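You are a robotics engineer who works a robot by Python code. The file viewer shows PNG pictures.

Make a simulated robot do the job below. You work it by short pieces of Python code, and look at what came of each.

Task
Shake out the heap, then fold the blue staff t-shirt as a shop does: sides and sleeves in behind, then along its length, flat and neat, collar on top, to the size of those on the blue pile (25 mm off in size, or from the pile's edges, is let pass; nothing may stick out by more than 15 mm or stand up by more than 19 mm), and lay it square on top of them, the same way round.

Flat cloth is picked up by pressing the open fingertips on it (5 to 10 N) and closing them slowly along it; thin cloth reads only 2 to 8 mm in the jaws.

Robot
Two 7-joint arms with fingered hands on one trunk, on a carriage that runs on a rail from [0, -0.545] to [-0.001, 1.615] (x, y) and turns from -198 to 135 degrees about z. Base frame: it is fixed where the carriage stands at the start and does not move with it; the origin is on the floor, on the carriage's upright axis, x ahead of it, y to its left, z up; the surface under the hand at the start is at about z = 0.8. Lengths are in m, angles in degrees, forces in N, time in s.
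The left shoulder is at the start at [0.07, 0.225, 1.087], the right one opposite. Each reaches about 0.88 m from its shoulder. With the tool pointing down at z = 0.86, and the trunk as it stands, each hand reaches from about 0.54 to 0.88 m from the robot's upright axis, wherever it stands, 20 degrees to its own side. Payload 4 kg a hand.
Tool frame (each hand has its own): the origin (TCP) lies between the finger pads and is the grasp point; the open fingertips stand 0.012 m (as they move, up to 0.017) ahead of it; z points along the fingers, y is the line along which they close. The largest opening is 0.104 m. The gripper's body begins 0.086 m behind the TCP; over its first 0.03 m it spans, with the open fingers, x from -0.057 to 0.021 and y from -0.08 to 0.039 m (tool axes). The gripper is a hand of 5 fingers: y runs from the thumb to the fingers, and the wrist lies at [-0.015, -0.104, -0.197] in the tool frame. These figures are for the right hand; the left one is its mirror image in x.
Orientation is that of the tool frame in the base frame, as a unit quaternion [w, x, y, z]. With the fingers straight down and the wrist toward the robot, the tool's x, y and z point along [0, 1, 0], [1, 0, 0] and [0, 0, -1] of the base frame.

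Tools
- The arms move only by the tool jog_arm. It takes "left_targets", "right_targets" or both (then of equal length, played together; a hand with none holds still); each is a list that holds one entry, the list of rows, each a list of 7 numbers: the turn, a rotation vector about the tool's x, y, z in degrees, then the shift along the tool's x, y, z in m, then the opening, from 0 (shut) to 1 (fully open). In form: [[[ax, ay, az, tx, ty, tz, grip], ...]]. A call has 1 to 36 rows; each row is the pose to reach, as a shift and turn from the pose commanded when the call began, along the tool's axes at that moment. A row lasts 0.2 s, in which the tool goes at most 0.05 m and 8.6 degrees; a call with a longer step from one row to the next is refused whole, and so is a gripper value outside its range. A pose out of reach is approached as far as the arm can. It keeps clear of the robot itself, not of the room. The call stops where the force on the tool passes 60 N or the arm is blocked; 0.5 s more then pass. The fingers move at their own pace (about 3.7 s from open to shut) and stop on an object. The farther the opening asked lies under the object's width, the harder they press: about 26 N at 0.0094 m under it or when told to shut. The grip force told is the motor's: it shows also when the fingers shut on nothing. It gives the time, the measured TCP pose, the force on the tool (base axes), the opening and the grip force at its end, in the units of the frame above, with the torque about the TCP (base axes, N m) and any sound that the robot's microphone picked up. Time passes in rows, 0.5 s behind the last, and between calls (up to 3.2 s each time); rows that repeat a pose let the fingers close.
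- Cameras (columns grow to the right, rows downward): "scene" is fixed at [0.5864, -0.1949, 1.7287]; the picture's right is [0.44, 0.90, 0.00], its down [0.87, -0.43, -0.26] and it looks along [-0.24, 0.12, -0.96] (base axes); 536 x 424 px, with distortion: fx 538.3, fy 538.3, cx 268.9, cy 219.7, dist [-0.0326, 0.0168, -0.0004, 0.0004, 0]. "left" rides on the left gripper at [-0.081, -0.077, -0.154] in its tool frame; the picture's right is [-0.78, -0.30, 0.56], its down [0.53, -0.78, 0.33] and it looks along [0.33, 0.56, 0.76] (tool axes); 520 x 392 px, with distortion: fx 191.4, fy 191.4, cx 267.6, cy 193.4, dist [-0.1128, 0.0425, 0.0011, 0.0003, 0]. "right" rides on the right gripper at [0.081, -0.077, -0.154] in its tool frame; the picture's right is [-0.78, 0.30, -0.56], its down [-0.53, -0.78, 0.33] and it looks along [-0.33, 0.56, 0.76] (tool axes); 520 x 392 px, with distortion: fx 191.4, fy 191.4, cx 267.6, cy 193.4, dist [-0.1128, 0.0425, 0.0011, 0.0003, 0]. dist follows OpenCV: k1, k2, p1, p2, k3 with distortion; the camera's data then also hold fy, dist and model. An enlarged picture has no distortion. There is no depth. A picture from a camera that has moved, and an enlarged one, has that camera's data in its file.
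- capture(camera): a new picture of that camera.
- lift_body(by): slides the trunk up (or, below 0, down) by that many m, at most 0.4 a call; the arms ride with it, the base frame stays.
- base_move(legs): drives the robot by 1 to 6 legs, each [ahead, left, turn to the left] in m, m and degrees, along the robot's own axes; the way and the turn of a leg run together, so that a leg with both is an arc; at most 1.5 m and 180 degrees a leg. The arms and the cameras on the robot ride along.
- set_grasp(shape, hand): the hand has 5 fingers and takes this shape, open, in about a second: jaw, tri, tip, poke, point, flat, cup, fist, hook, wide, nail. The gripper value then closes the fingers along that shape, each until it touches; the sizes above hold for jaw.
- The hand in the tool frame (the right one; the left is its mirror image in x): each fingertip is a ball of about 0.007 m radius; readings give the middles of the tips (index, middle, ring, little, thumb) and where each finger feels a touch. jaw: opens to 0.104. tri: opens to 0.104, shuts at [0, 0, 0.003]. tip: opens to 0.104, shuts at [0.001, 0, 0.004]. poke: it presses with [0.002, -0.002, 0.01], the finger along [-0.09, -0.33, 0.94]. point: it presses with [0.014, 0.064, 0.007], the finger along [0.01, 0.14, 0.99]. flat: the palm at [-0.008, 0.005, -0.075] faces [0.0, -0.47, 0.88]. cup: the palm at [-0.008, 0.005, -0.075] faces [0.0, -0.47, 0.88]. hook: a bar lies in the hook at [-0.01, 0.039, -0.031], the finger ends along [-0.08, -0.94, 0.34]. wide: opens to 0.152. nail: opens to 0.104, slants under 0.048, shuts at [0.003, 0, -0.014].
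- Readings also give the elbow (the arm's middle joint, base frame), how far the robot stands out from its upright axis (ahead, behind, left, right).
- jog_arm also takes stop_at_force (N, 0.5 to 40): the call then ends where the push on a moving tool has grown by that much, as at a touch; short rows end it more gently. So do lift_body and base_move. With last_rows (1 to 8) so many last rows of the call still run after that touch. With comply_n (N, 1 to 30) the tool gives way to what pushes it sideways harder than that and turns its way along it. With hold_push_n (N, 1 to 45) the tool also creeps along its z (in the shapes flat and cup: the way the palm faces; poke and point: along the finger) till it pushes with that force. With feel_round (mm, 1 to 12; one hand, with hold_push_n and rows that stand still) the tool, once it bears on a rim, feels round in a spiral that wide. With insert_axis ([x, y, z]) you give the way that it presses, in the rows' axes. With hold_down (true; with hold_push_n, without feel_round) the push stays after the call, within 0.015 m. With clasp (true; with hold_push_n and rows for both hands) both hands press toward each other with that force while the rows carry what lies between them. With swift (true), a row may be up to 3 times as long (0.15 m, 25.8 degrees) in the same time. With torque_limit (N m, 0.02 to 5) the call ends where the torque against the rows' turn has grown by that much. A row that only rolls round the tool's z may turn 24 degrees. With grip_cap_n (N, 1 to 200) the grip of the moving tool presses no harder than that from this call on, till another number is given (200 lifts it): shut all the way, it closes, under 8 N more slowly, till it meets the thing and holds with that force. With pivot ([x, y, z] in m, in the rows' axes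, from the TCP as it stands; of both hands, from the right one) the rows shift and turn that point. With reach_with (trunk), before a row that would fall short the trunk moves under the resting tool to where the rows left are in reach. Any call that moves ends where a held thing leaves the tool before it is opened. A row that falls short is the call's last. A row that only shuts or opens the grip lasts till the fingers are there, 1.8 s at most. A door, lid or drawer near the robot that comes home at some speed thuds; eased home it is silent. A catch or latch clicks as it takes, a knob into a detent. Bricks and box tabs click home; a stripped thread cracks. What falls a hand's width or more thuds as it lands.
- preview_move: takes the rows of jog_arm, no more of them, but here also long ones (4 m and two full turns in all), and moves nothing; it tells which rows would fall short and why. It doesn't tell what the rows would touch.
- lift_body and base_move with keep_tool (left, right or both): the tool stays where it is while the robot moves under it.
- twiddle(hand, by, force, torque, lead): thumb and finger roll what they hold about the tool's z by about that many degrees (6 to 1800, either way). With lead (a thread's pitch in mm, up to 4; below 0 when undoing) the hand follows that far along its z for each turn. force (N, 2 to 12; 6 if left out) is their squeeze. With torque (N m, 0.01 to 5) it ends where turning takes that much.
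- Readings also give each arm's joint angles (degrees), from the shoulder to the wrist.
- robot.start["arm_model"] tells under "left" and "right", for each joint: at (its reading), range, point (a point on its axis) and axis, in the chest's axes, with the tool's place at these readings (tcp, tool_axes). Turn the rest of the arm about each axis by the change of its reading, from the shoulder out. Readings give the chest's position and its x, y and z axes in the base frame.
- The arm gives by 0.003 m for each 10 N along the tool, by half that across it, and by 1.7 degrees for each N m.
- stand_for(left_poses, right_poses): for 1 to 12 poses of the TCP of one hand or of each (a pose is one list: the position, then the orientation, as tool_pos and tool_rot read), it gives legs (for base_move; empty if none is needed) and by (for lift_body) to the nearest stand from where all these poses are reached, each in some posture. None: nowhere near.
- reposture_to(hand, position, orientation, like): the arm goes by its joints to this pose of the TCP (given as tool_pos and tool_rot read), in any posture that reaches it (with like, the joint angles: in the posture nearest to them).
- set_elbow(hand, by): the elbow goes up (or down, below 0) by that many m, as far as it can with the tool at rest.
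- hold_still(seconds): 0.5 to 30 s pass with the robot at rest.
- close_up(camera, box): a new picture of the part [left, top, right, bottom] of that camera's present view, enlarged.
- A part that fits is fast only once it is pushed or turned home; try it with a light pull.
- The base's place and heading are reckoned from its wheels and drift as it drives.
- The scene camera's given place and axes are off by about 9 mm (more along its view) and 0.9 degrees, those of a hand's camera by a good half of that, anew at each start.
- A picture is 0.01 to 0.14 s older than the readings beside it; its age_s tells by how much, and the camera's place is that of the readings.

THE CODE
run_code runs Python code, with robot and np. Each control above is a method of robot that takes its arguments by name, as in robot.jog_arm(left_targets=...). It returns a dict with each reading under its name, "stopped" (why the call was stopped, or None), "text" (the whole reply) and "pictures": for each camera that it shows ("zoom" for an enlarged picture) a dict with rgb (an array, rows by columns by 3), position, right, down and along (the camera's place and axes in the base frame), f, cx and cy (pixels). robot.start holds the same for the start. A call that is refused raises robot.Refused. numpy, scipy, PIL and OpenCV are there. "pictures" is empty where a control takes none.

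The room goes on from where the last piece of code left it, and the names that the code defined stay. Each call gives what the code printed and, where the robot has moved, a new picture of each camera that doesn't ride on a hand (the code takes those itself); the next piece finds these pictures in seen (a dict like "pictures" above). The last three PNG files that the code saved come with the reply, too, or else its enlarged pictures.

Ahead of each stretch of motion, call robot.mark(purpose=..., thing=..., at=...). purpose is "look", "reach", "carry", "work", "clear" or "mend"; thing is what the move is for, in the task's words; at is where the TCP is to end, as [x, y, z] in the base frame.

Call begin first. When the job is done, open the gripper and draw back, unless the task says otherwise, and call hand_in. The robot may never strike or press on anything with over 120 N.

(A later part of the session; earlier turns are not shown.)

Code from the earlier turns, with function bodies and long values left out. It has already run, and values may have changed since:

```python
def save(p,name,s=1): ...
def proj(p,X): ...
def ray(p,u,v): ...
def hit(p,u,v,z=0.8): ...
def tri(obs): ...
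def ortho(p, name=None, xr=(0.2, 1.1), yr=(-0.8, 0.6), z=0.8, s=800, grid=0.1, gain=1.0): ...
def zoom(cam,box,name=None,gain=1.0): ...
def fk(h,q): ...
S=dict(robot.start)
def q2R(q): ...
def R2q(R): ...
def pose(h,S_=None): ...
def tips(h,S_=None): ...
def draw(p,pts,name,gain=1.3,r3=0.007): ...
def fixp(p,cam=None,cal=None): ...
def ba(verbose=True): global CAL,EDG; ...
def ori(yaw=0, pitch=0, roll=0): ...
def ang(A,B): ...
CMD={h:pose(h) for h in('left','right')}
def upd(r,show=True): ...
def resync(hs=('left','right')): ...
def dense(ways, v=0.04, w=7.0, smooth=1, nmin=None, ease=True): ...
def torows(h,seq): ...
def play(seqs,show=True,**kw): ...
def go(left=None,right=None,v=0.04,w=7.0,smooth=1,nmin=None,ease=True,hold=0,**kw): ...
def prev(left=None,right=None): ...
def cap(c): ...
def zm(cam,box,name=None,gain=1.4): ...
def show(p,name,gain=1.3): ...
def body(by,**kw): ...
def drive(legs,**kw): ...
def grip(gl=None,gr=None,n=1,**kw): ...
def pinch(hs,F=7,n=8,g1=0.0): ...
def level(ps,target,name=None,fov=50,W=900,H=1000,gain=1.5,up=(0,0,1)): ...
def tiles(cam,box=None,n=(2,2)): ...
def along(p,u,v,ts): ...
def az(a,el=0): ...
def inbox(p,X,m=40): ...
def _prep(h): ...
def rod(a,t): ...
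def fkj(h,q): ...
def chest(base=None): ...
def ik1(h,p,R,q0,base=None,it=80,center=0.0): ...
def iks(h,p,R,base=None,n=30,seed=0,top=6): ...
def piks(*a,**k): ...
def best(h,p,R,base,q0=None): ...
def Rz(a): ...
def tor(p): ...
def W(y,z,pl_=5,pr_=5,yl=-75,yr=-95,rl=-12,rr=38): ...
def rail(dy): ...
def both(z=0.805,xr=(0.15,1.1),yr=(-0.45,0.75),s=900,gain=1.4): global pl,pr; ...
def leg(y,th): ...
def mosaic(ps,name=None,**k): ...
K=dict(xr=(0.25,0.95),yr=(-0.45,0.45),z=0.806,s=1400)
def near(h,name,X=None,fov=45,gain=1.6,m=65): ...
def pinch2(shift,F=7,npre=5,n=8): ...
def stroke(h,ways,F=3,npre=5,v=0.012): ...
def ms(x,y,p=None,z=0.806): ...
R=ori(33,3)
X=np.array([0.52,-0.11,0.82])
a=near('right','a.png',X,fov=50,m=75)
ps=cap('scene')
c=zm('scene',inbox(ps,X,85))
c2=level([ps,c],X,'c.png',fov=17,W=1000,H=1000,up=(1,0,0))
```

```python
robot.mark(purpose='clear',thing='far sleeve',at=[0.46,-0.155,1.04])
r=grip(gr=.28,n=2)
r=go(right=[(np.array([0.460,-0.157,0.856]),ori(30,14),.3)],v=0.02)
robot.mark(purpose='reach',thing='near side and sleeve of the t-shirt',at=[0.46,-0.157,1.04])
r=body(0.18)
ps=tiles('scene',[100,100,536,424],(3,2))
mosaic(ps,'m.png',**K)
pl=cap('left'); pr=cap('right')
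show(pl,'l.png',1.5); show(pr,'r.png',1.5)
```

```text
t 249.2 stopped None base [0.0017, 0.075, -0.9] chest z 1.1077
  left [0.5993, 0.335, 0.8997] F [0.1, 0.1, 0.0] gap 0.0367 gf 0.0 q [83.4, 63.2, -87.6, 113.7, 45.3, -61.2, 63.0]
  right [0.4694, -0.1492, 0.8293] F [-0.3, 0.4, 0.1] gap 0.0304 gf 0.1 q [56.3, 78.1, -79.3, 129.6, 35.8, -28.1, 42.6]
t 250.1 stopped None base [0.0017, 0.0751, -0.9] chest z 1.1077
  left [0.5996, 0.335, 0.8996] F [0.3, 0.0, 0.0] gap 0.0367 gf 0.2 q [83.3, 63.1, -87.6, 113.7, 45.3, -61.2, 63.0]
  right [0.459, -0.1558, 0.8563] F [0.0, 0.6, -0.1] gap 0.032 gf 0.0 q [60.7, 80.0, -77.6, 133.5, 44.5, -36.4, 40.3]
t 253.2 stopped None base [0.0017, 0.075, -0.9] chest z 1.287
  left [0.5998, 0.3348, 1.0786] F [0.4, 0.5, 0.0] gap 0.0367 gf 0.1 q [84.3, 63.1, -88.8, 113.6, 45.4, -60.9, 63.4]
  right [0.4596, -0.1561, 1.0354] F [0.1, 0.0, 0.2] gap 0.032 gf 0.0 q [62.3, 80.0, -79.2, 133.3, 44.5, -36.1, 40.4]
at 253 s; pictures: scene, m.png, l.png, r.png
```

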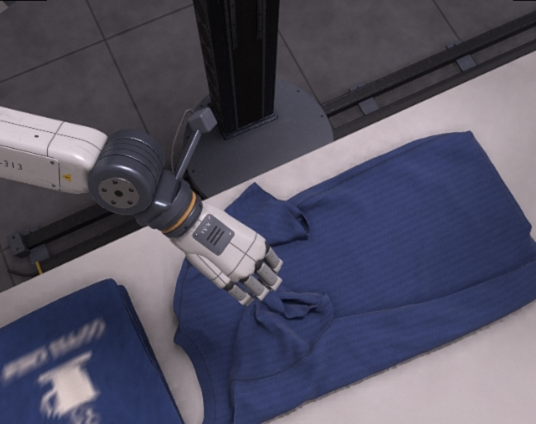

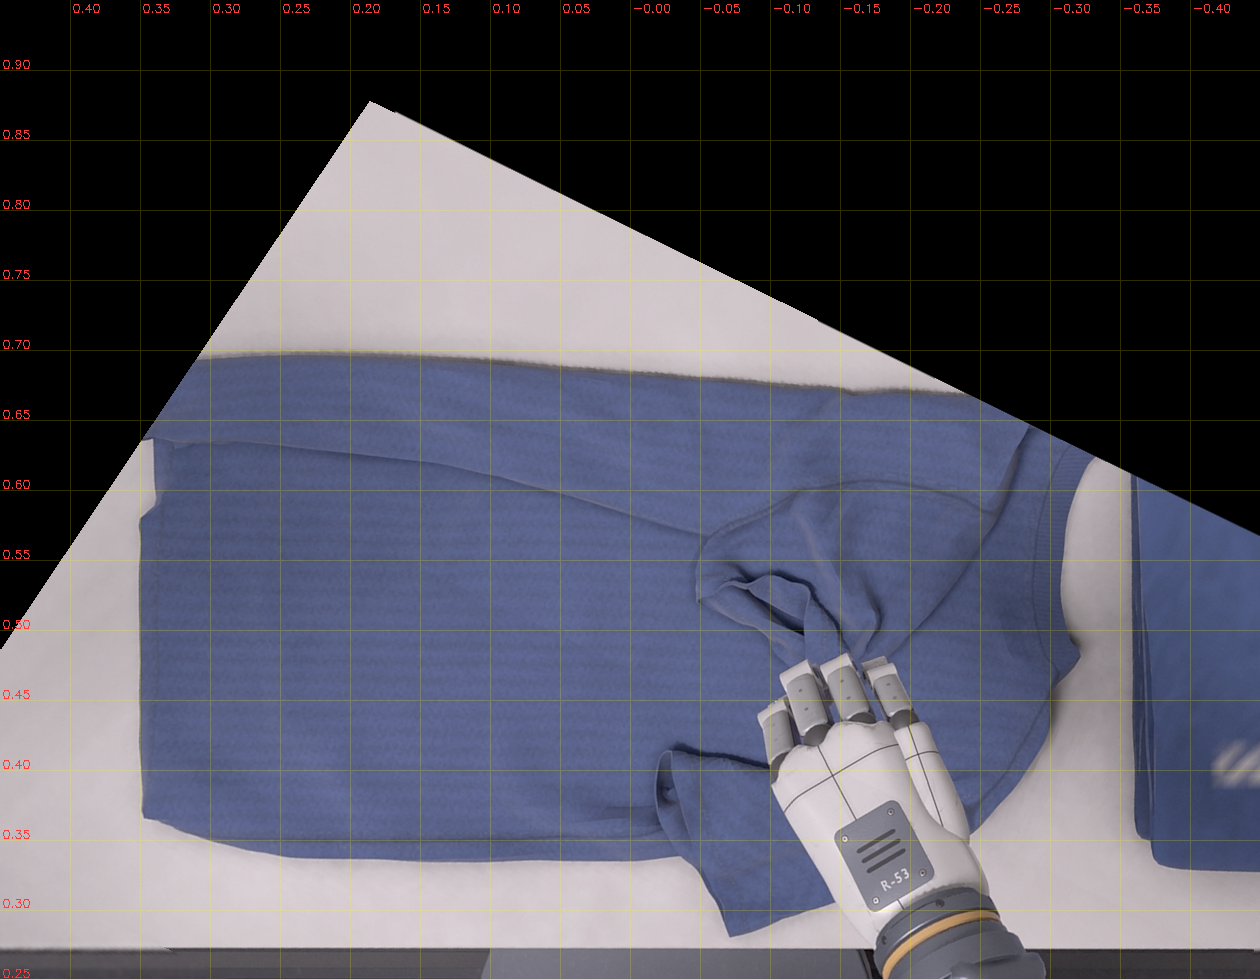

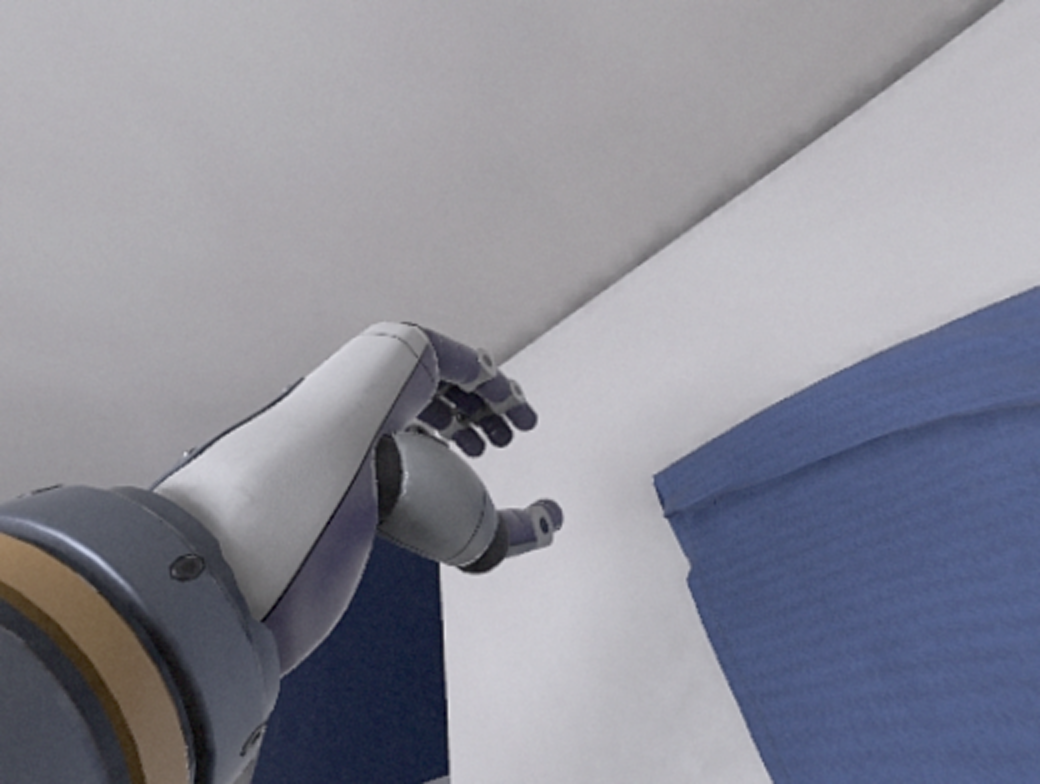

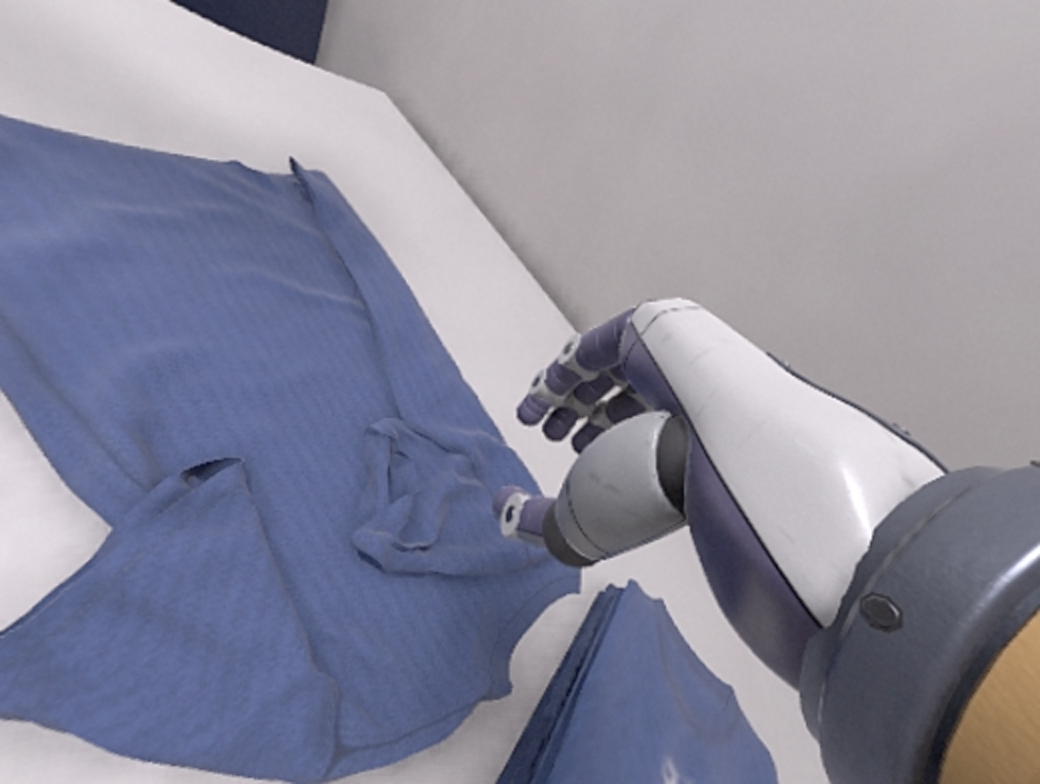

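```python
L0=np.array([0.372,0.325,0.815]); R0=np.array([0.303,-0.079,0.815])
wl=[(L0+[0.03,0,0.12],ori(0,0),.3),(L0+[0,0,0.055],ori(0,-3),.3)]
wr=[(R0+[0.03,-0.01,0.12],ori(18,0),.3),(R0+[0,0,0.055],ori(16,-3),.3)]
prev(left=wl+[(L0,ori(0,-3),.3)],right=wr+[(R0,ori(16,-3),.3)])
pr=cap('right'); zq=zm('right',[150,60,330,330]); 
mosaic([pr,zq],'m.png',xr=(0.3,0.8),yr=(-0.45,0.45),z=0.812,s=1400)
```

```text
right hand would fall short: row 3, 4 (row 3: joint 4 at its end (1 is at the shoulder); short by 0.045 m and 5.0 degrees; another posture of the arm reaches the last pose; with reach_with the robot looks for a place from which the rows are in reach)
left fingertips at the last pose, as now bent (base frame): [[0.398, 0.319, 0.81], [0.397, 0.336, 0.81], [0.399, 0.353, 0.814], [0.401, 0.367, 0.826], [0.346, 0.325, 0.813]]
right fingertips at the last pose, as now bent (base frame): [[0.322, -0.068, 0.81], [0.327, -0.084, 0.81], [0.332, -0.1, 0.813], [0.339, -0.113, 0.826], [0.28, -0.086, 0.814]]
at 253 s; pictures: scene, m.png
```

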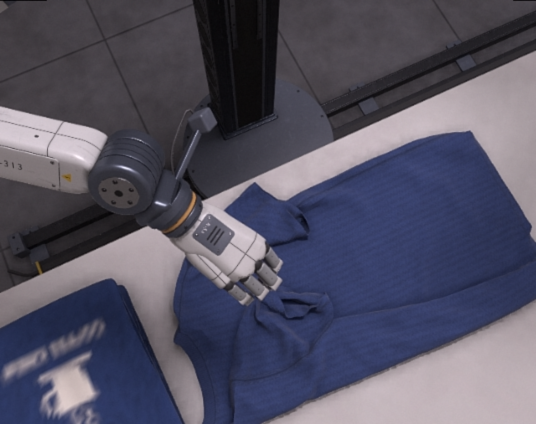

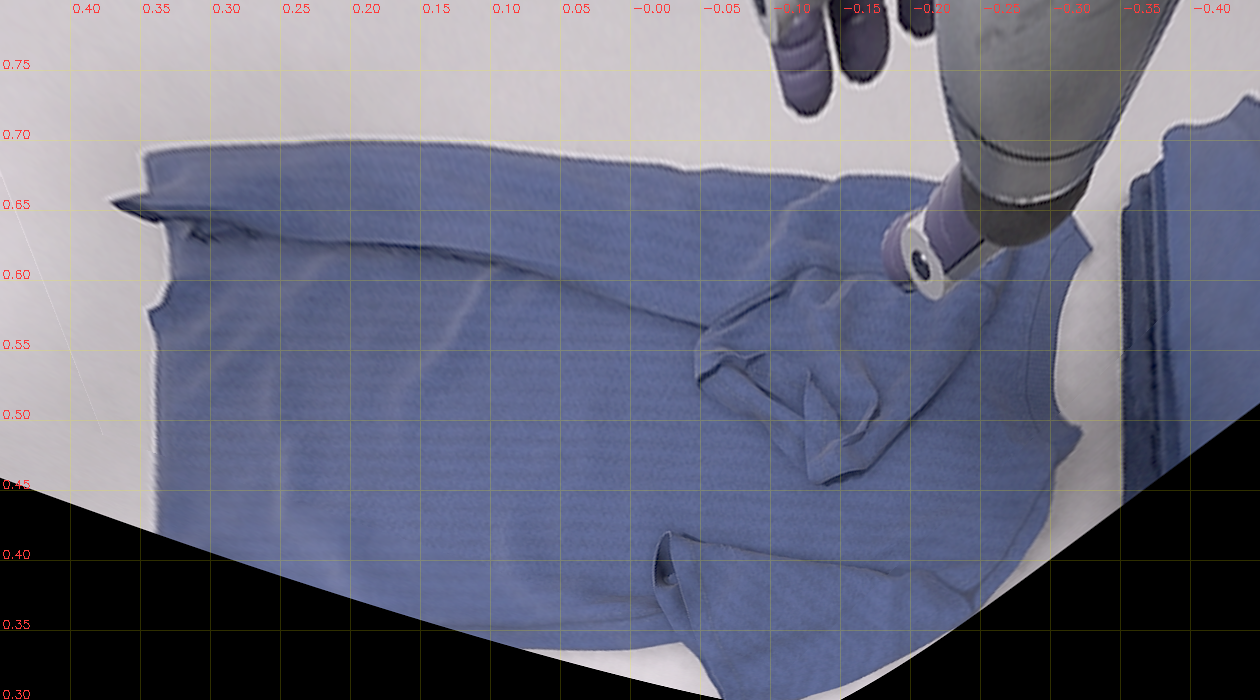

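```python
pathR=[((0.303,-0.079,0.815),ori(16,-3)),((0.303,-0.079,0.86),ori(16,-3)),((0.33,-0.085,0.89),ori(12,-8)),((0.37,-0.10,0.94),ori(8,-10)),((0.42,-0.115,0.97),ori(0,-10)),((0.50,-0.13,0.93),ori(0,-20)),((0.59,-0.14,0.84),ori(0,-25)),((0.59,-0.14,0.84),ori(0,-10))]
pathL=[((0.372,0.325,0.815),ori(0,-3)),((0.38,0.325,0.86),ori(0,-3)),((0.42,0.325,0.89),ori(0,-10)),((0.49,0.325,0.83),ori(0,-25))]
for cz in (1.287,1.32,1.35,1.38):
    base=(0.075,-0.9,cz)
    for h,path in (('right',pathR),('left',pathL)):
        q=S[h+'_joint angles']; out=[]
        for p,R in path:
            m,q,el=best(h,np.array(p),R,base,q); out.append((round(float(m)),int(q[3])))
        print(cz,h,out)
```

```text
1.287 right [(13, 131), (6, 138), (5, 138), (6, 138), (12, 132), (37, 106), (47, 71), (54, 85)]
1.287 left [(19, 124), (13, 130), (18, 125), (46, 96)]
1.32 right [(19, 125), (11, 133), (10, 134), (9, 134), (14, 129), (40, 104), (49, 66), (57, 81)]
1.32 left [(25, 119), (18, 125), (22, 122), (48, 92)]
1.35 right [(24, 119), (16, 127), (14, 129), (13, 131), (17, 126), (41, 101), (51, 61), (57, 76)]
1.35 left [(30, 114), (23, 121), (26, 118), (51, 87)]
1.38 right [(30, 113), (21, 122), (19, 124), (17, 127), (20, 123), (42, 98), (48, 55), (54, 71)]
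1.38 left [(35, 108), (28, 115), (30, 113), (54, 82)]
at 253 s; pictures: none, as the robot has not moved
```

```python
wl=[(np.array([0.50,0.33,0.96]),ori(0,3),.3),(L0+[0.02,0,0.075],ori(0,-3),.3),(L0+[0,0,0.045],ori(0,-3),.3)]
wr=[(np.array([0.41,-0.125,0.93]),ori(22,0),.3),(R0+[0.025,-0.008,0.07],ori(16,-3),.3),(R0+[0,0,0.04],ori(16,-3),.3)]
prev(left=wl+[(L0,ori(0,-3),.3)],right=wr+[(R0,ori(16,-3),.3)])
robot.mark(purpose='reach',thing='near hem corner and near sleeve tip of the t-shirt',at=list(R0))
r=go(left=wl,right=wr,v=0.04)
a=near('right','a.png',R0,fov=55,m=80)
b=near('left','b.png',L0,fov=50,m=75)
```

```text
every row is in reach
left fingertips at the last pose, as now bent (base frame): [[0.398, 0.319, 0.81], [0.397, 0.336, 0.81], [0.399, 0.353, 0.814], [0.401, 0.367, 0.826], [0.346, 0.325, 0.813]]
right fingertips at the last pose, as now bent (base frame): [[0.322, -0.068, 0.81], [0.327, -0.084, 0.81], [0.332, -0.1, 0.813], [0.339, -0.113, 0.826], [0.28, -0.086, 0.814]]
t 255.8 stopped None base [0.0017, 0.075, -0.9] chest z 1.2881
  left [0.3721, 0.3256, 0.8595] F [0.2, -0.1, 0.4] gap 0.0312 gf 0.0 q [54.7, 70.7, -104.2, 131.4, 8.0, -60.4, 91.3]
  right [0.3026, -0.0792, 0.8556] F [0.1, 0.3, -0.1] gap 0.032 gf 0.2 q [34.4, 56.8, -91.7, 137.6, 0.0, -71.9, 76.9]
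at 256 s; pictures: scene, a.png, b.png
```

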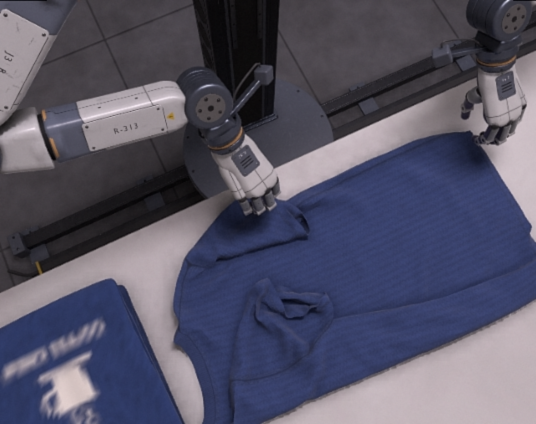

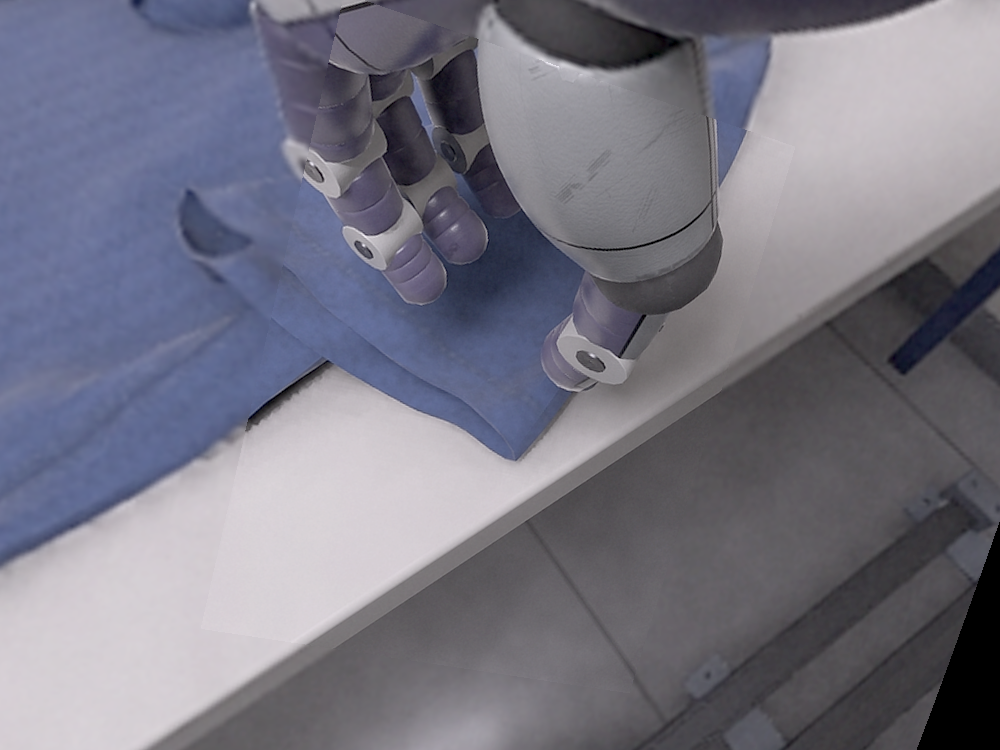

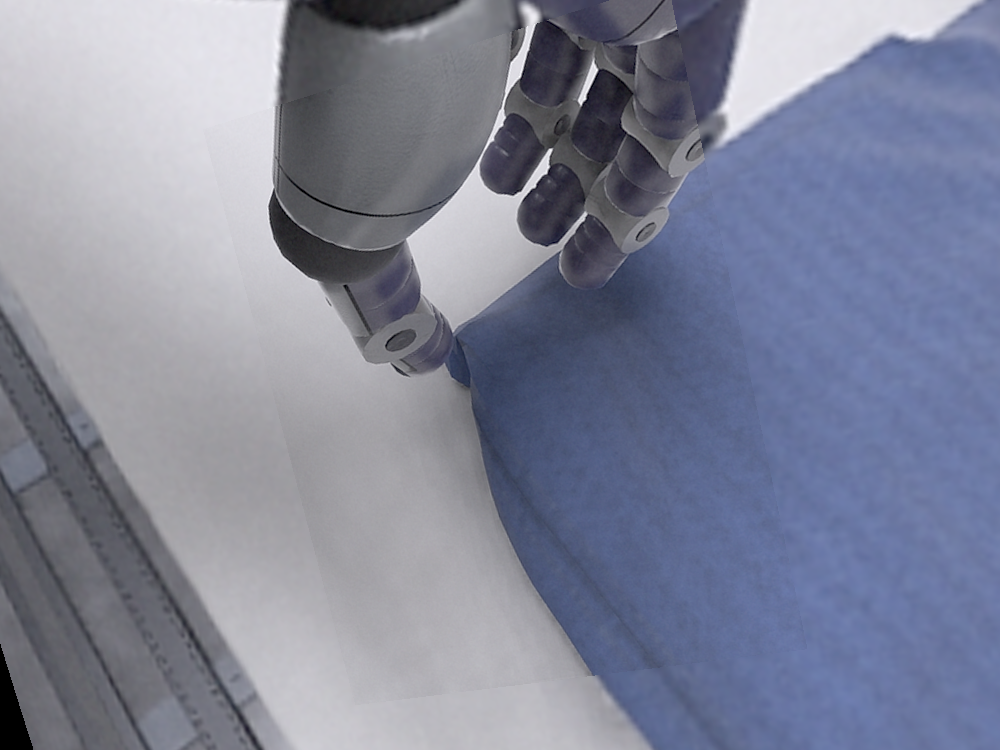

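```python
for u,v in [(515,460),(570,395),(330,362)]: print('R',hit(a,u,v,0.804))
for u,v in [(540,490),(700,385)]: print('edge',hit(a,u,v,0.801))
for u,v,z in [(458,335,0.815),(468,385,0.803),(480,440,0.807),(500,520,0.805),(540,520,0.81),(560,255,0.81),(595,675,0.805)]: print('L',hit(b,u,v,z))
X=np.array([0.365,0.335,0.81])
b2=near('left','b.png',X,fov=20,m=35,gain=2.0)
ps=cap('scene'); c=zm('scene',inbox(ps,X,45)); c2=level([ps,c],X,'c.png',fov=8,W=800,H=800,up=(1,0,0),gain=2)
```

```text
R [ 0.28148883 -0.06998192  0.804     ]
R [ 0.28971413 -0.09642131  0.804     ]
R [ 0.34188505 -0.03959549  0.804     ]
edge [ 0.27045144 -0.0714971   0.801     ]
edge [ 0.270493   -0.13408509  0.801     ]
L [0.37058797 0.34298755 0.815     ]
L [0.36633588 0.33327915 0.803     ]
L [0.35723946 0.31548772 0.807     ]
L [0.34753861 0.29409282 0.805     ]
L [0.35489116 0.28623586 0.81      ]
L [0.41522208 0.34900871 0.81      ]
L [0.34133583 0.24810794 0.805     ]
at 256 s; pictures: b.png, c.png
```

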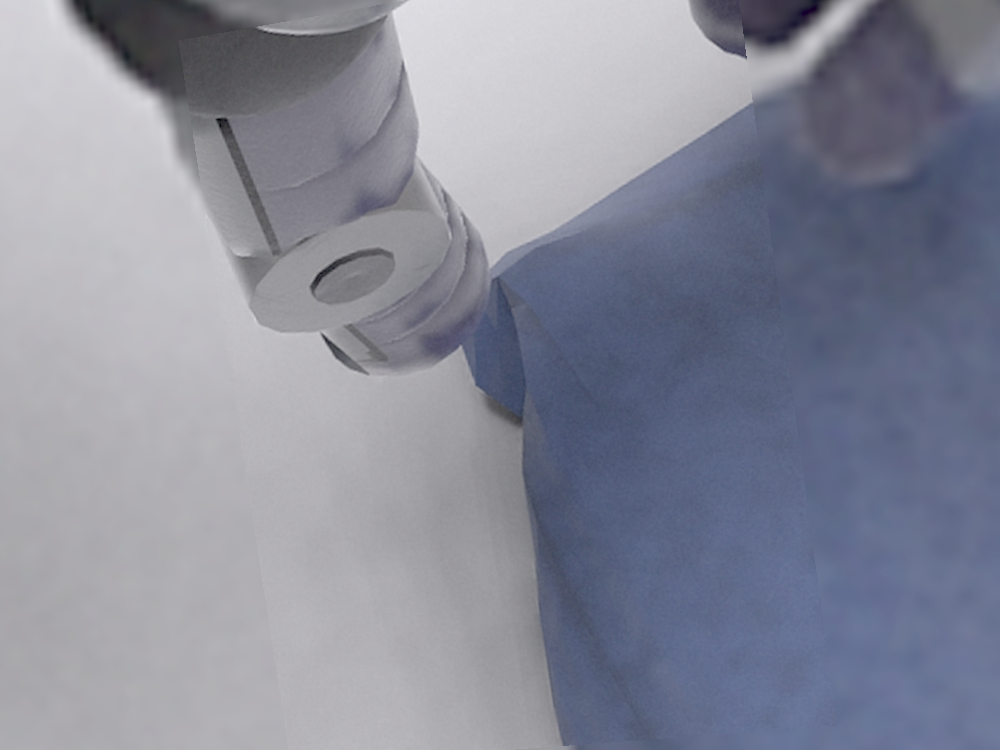

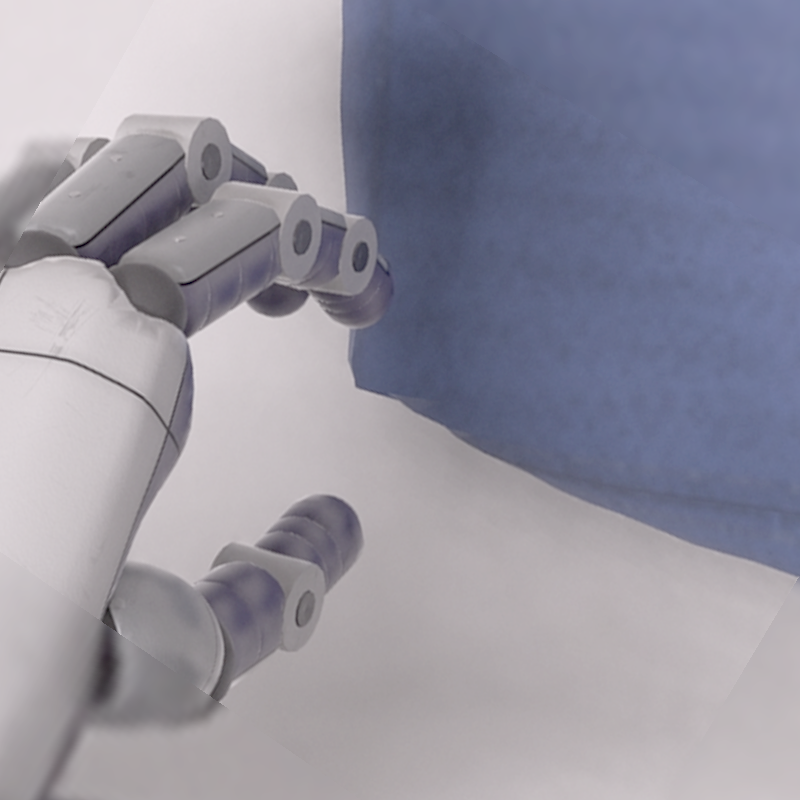

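```python
L0=np.array([0.374,0.327,0.822]); R0=np.array([0.303,-0.078,0.820])
r=go(left=[(L0,ori(0,-2),.28)],right=[(R0,ori(16,-2),.28)],v=0.02,ease=False)
robot.mark(purpose='work',thing='near side and sleeve of the t-shirt',at=[0.309,-0.076,0.814])
r=pinch2({'left':[0.005,0,0],'right':[0.006,0.002,0]},F=6,npre=4,n=7)
a=near('right','a.png',None,fov=45,m=65)
b=near('left','b.png',None,fov=45,m=65)
```

```text
t 256.6 stopped None base [0.0017, 0.0751, -0.9] chest z 1.2871
  left [0.3744, 0.3272, 0.8221] F [0.2, 0.2, 0.5] gap 0.0304 gf 0.1 q [50.1, 67.6, -104.5, 125.8, 1.9, -58.0, 95.0]
  right [0.3025, -0.0784, 0.8199] F [0.1, 0.4, -0.1] gap 0.0315 gf 0.0 q [32.1, 55.2, -93.7, 131.9, -5.2, -67.9, 79.4]
t 261.4 stopped None base [0.0017, 0.075, -0.9] chest z 1.2872
  left [0.3788, 0.3259, 0.8145] F [-0.2, -0.6, 6.7] gap 0.0052 gf 26.1 q [49.4, 66.5, -104.0, 123.9, 1.4, -57.1, 95.4]
  right [0.3077, -0.0761, 0.813] F [-0.8, 0.9, 7.1] gap 0.0031 gf 25.3 q [31.7, 54.4, -93.2, 130.1, -5.5, -66.6, 79.4]
left [[-0.0049, 0.0104, 0.0037], [0.0109, 0.009, 0.0023], [0.0278, 0.0063, -0.0001], [0.0425, 0.0075, -0.0117], [-0.0015, -0.0028, 0.001]]
right [[0.0048, 0.007, 0.003], [-0.0117, 0.009, 0.0033], [-0.0284, 0.0037, 0.001], [-0.0427, 0.0066, -0.0115], [-0.004, -0.0004, -0.0009]]
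at 262 s; pictures: scene, a.png, b.png
```

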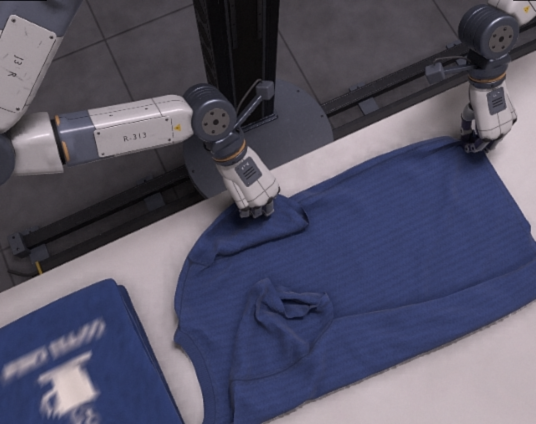

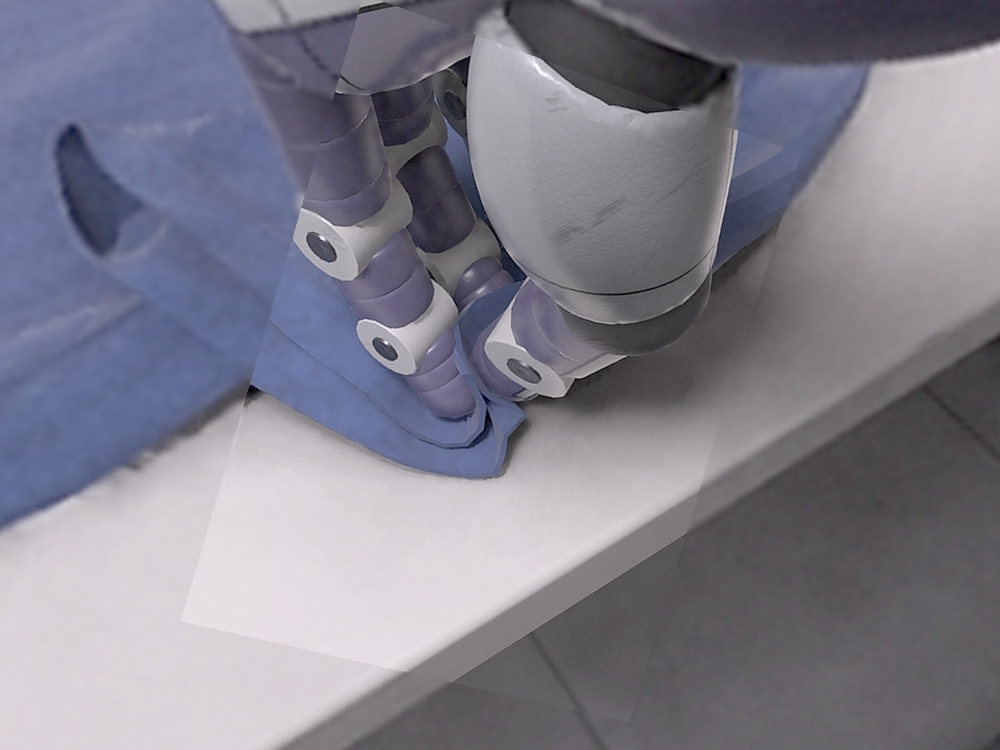

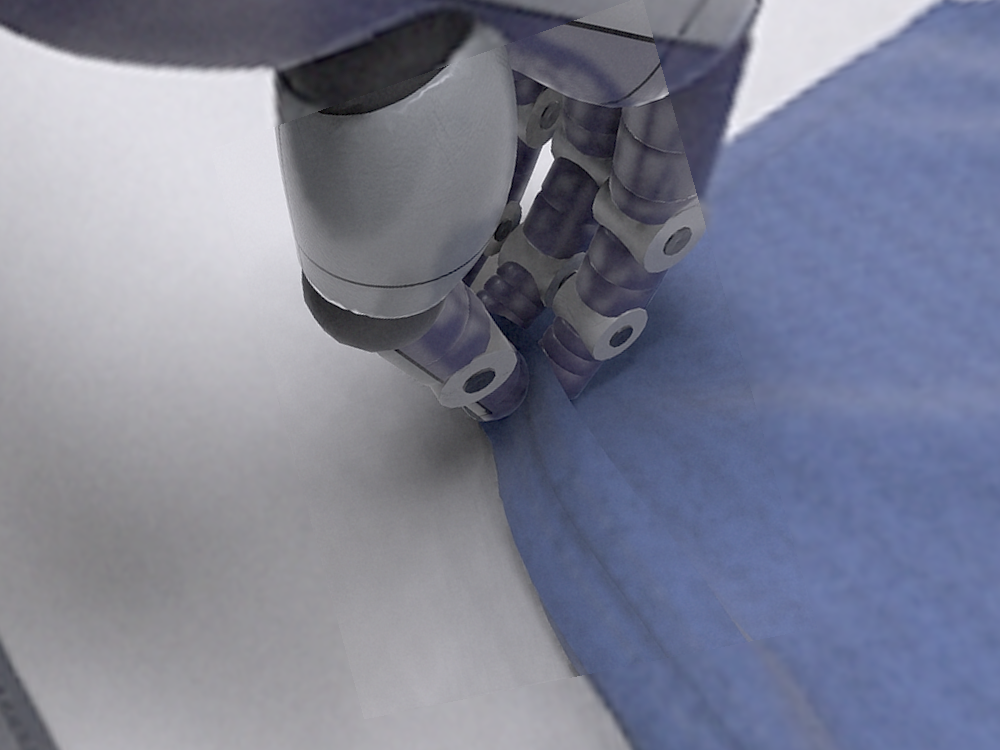

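```python
for h in ('left','right'): CMD[h]=(CMD[h][0]-np.array([0,0,0.004]),CMD[h][1])
robot.mark(purpose='work',thing='near side and sleeve of the t-shirt',at=[0.405,-0.125,0.955])
wl=[(np.array([0.379,0.327,0.835]),ori(0,-2),0),(np.array([0.385,0.328,0.852]),ori(0,-4),0),(np.array([0.415,0.329,0.872]),ori(0,-8),0)]
wr=[(np.array([0.313,-0.080,0.845]),ori(16,-2),0),(np.array([0.345,-0.098,0.895]),ori(12,-8),0),(np.array([0.405,-0.125,0.955]),ori(3,-12),0)]
r=go(left=wl,right=wr,v=0.02)
resync()
ps=tiles('scene',[100,100,536,424],(3,2))
mosaic(ps,'m.png',**K)
pl=cap('left'); pr=cap('right')
show(pl,'l.png',1.5); show(pr,'r.png',1.5)
```

```text
t 265.0 stopped None base [0.0017, 0.075, -0.9] chest z 1.2873
  left [0.4161, 0.3305, 0.8737] F [-0.1, 0.2, 0.5] gap 0.0034 gf 25.7 q [60.7, 68.4, -99.2, 125.1, 27.5, -58.7, 78.9]
  right [0.4055, -0.125, 0.956] F [0.0, 0.5, -0.4] gap 0.0005 gf 25.6 q [55.1, 59.1, -76.3, 132.5, 42.8, -80.3, 69.6]
at 266 s; pictures: scene, m.png, l.png, r.png
```

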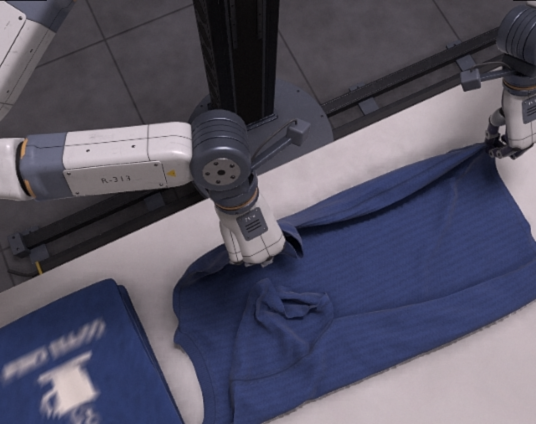

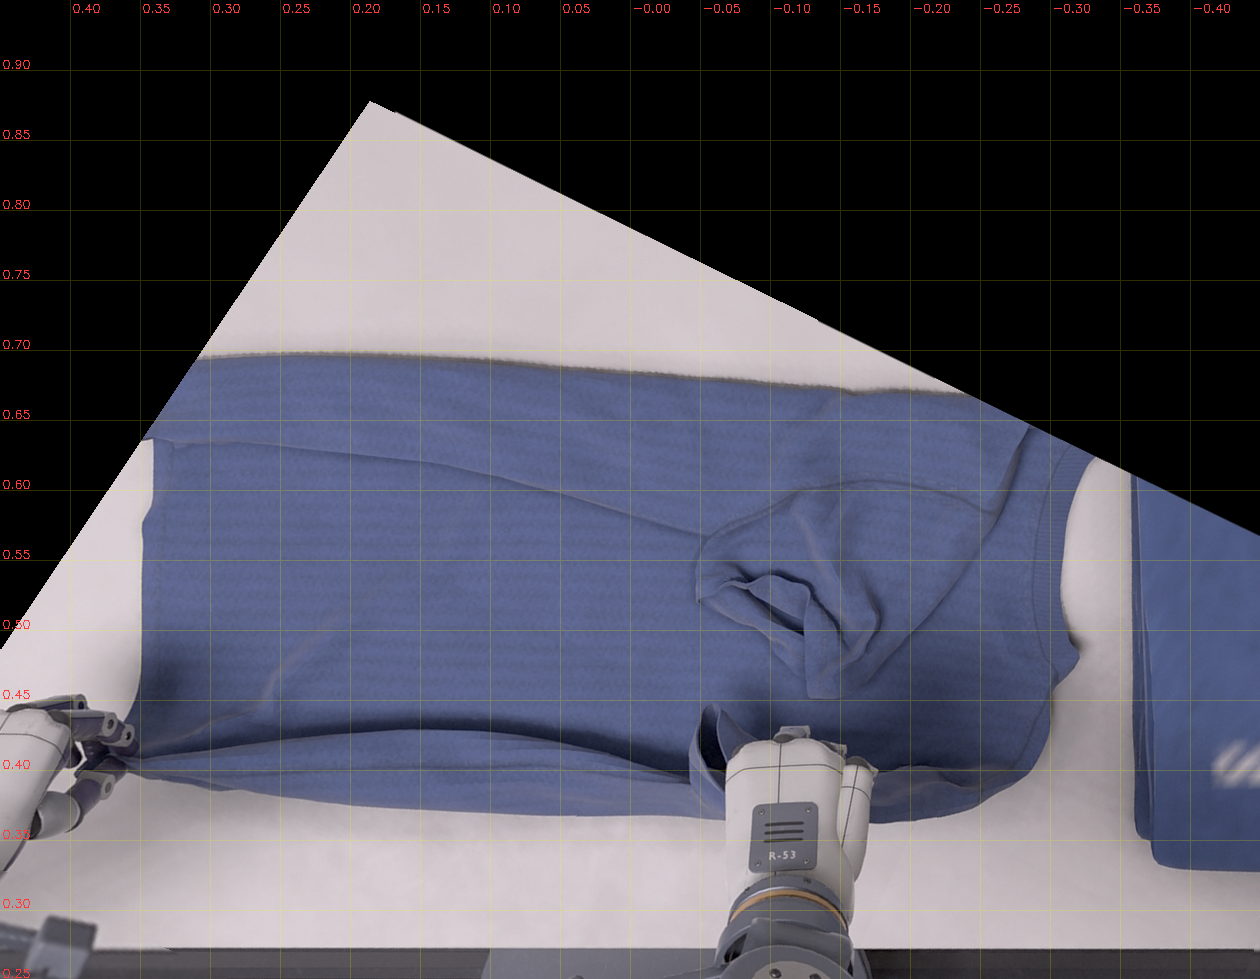

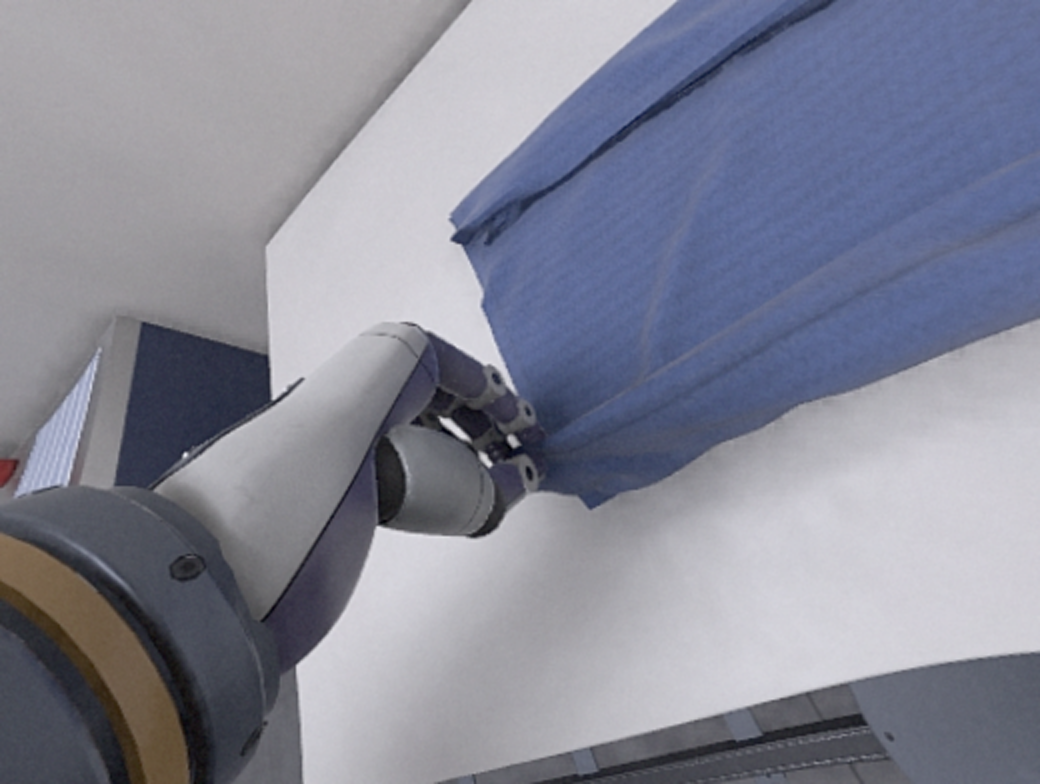

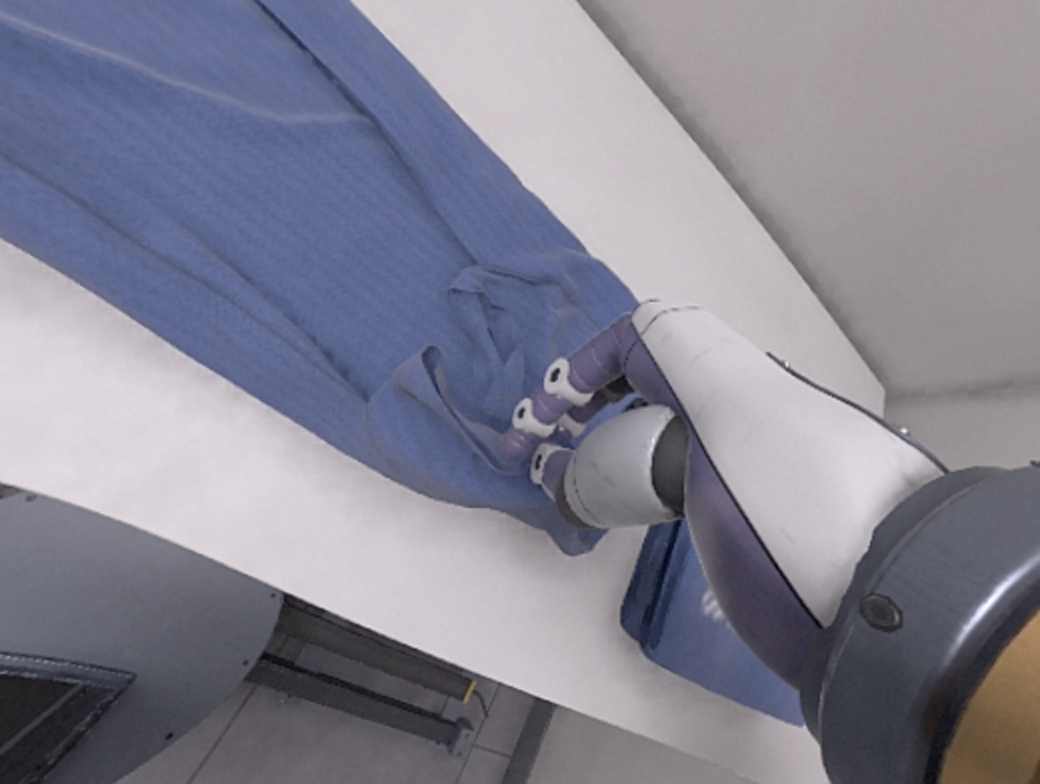

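```python
X=np.array([0.41,-0.08,0.86])
a=near('right','a.png',X,fov=60,m=95)
ps=cap('scene'); c=zm('scene',inbox(ps,X,100)); c2=level([ps,c],X,'c.png',fov=22,W=1000,H=1000,up=(1,0,0))
b=near('left','b.png',np.array([0.41,0.30,0.83]),fov=50,m=75)
```

```text
at 266 s; pictures: a.png, c.png, b.png
```

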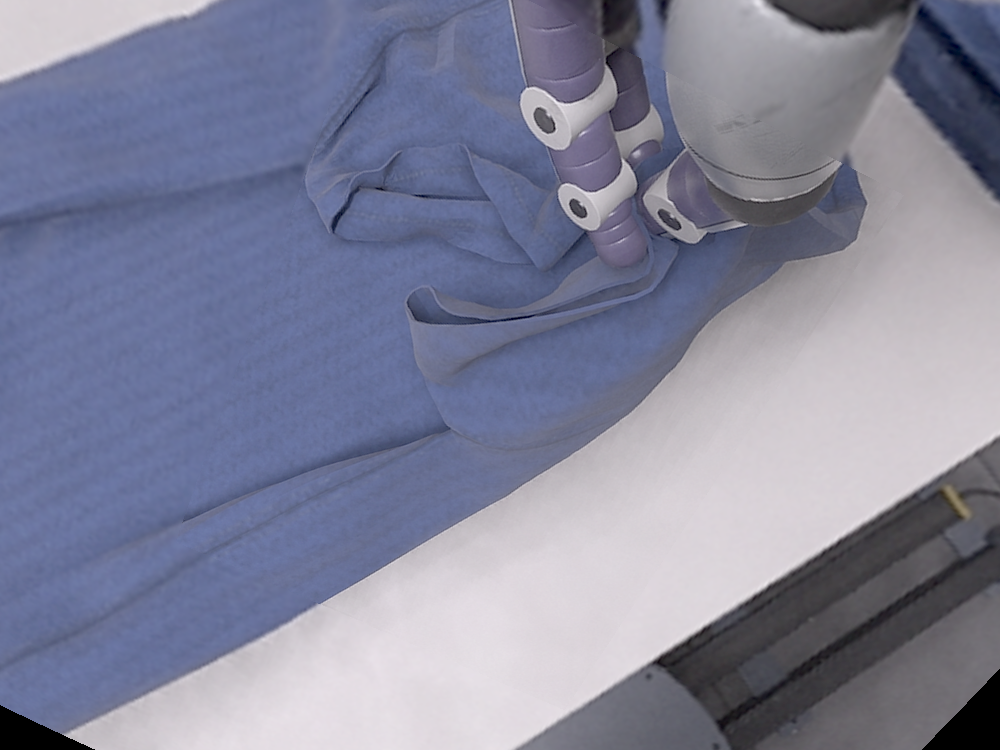

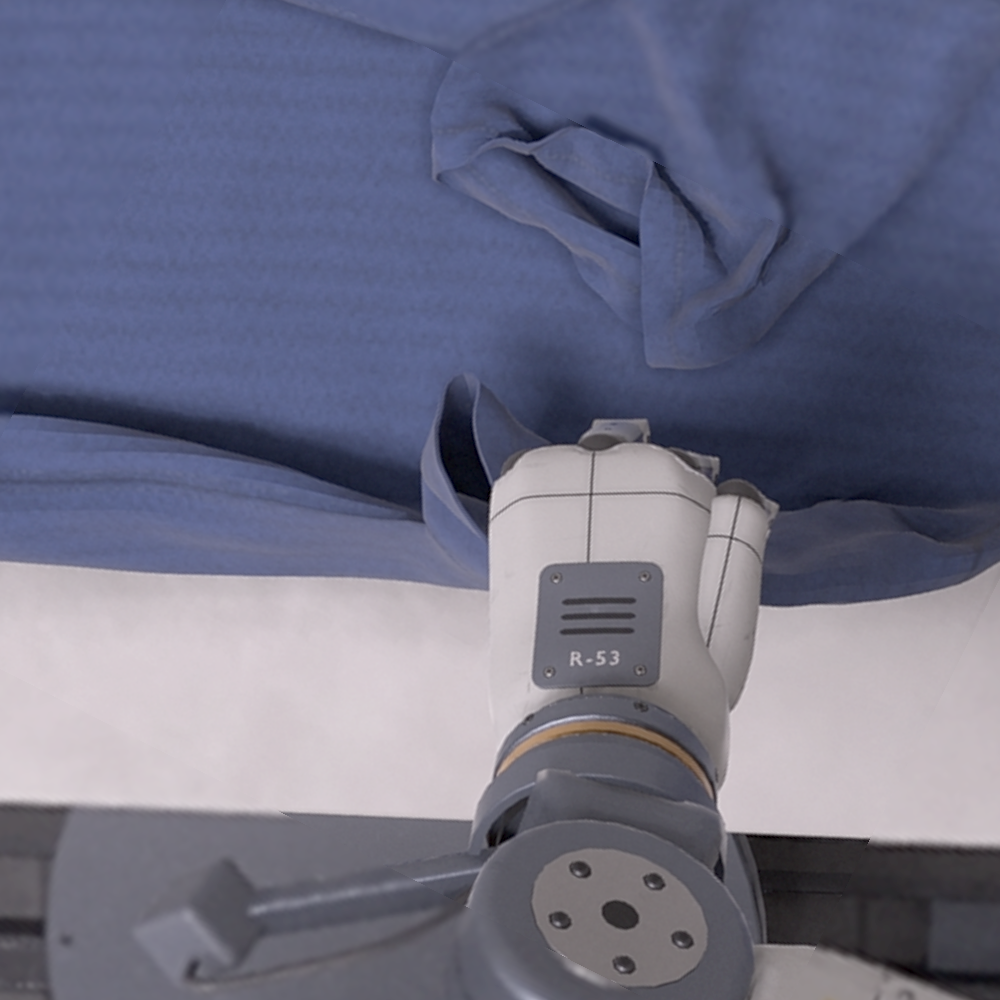

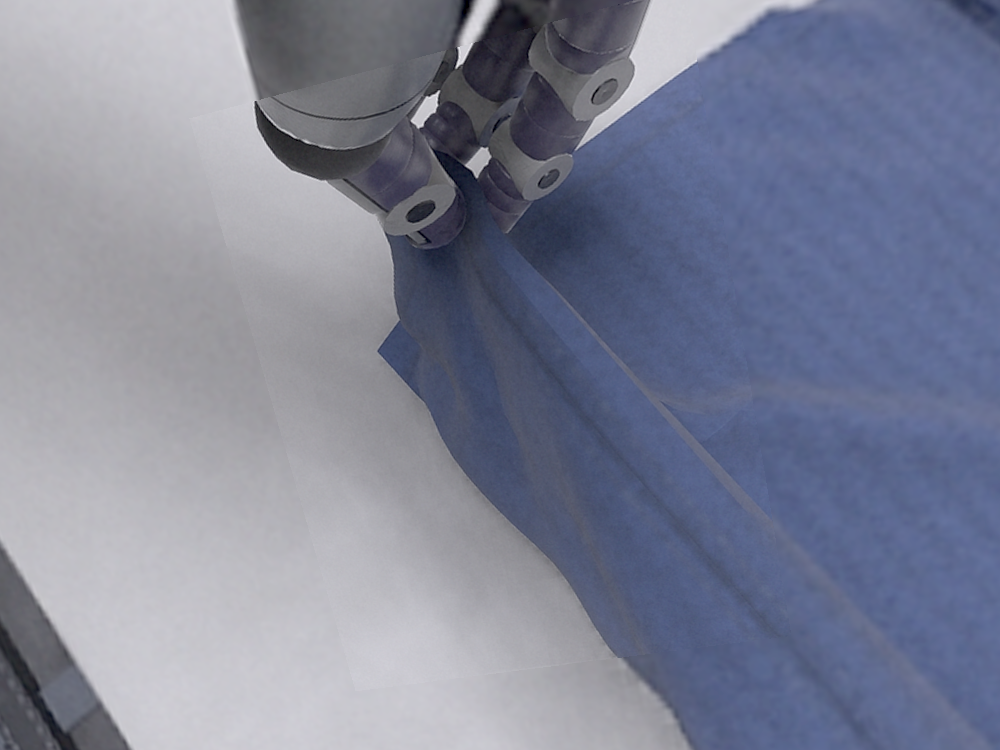

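```python
for nm,(u1,v1),(u2,v2) in [('A',(450,428),(425,522)),('C',(412,295),(462,375))]:
    print(nm,tri([(a,u1,v1),(c2,u2,v2)]))
for u,v,z in [(378,351,0.803),(425,402,0.803),(460,465,0.82),(620,655,0.81)]: print('L',hit(b,u,v,z))
for u,v in [(0,562),(250,575),(485,590),(780,607),(950,585)]: print(hit(c2,u,v,0.812))
```

```text
A (array([ 0.40133154, -0.05244599,  0.85960566]), [np.float64(0.0004027257495248052), np.float64(0.0004027257495247059)])
C (array([ 0.4556177 , -0.06625018,  0.86437933]), [np.float64(0.0009200934839553042), np.float64(0.0009200934839552535)])
L [0.39219532 0.33752206 0.803     ]
L [0.3930372  0.31516908 0.803     ]
L [0.38702716 0.28978948 0.82      ]
L [0.38800608 0.22457245 0.81      ]
[0.37084182 0.12240609 0.812     ]
[0.36874608 0.02326226 0.812     ]
[ 0.36574712 -0.06760557  0.812     ]
[ 0.36278164 -0.17864671  0.812     ]
[ 0.37314273 -0.24075655  0.812     ]
at 266 s; pictures: none, as the robot has not moved
```

```python
robot.mark(purpose='work',thing='near side and sleeve of the t-shirt',at=[0.548,-0.14,0.895])
wl=[(np.array([0.445,0.331,0.883]),ori(0,-12),0),(np.array([0.478,0.332,0.872]),ori(0,-16),0),(np.array([0.498,0.332,0.854]),ori(0,-20),0)]
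wr=[(np.array([0.45,-0.132,0.965]),ori(0,-15),0),(np.array([0.508,-0.137,0.94]),ori(-4,-19),0),(np.array([0.548,-0.14,0.897]),ori(-8,-22),0)]
r=go(left=wl,right=wr,v=0.02)
ps=tiles('scene',[100,100,536,424],(3,2))
mosaic(ps,'m.png',**K)
pl=cap('left'); 
show(pl,'l.png',1.5)
a=near('right','a.png',np.array([0.50,-0.09,0.84]),fov=60,m=95)
```

```text
t 268.5 stopped None base [0.0017, 0.0751, -0.9] chest z 1.2868
  left [0.4974, 0.3318, 0.8538] F [-0.1, 0.1, 0.9] gap 0.0034 gf 25.3 q [68.0, 55.7, -98.4, 101.1, 55.9, -56.7, 58.5]
  right [0.5478, -0.1403, 0.8959] F [-0.3, 0.2, -0.3] gap 0.0005 gf 25.8 q [59.1, 42.4, -74.8, 92.3, 54.7, -76.0, 57.4]
at 269 s; pictures: scene, m.png, l.png, a.png
```

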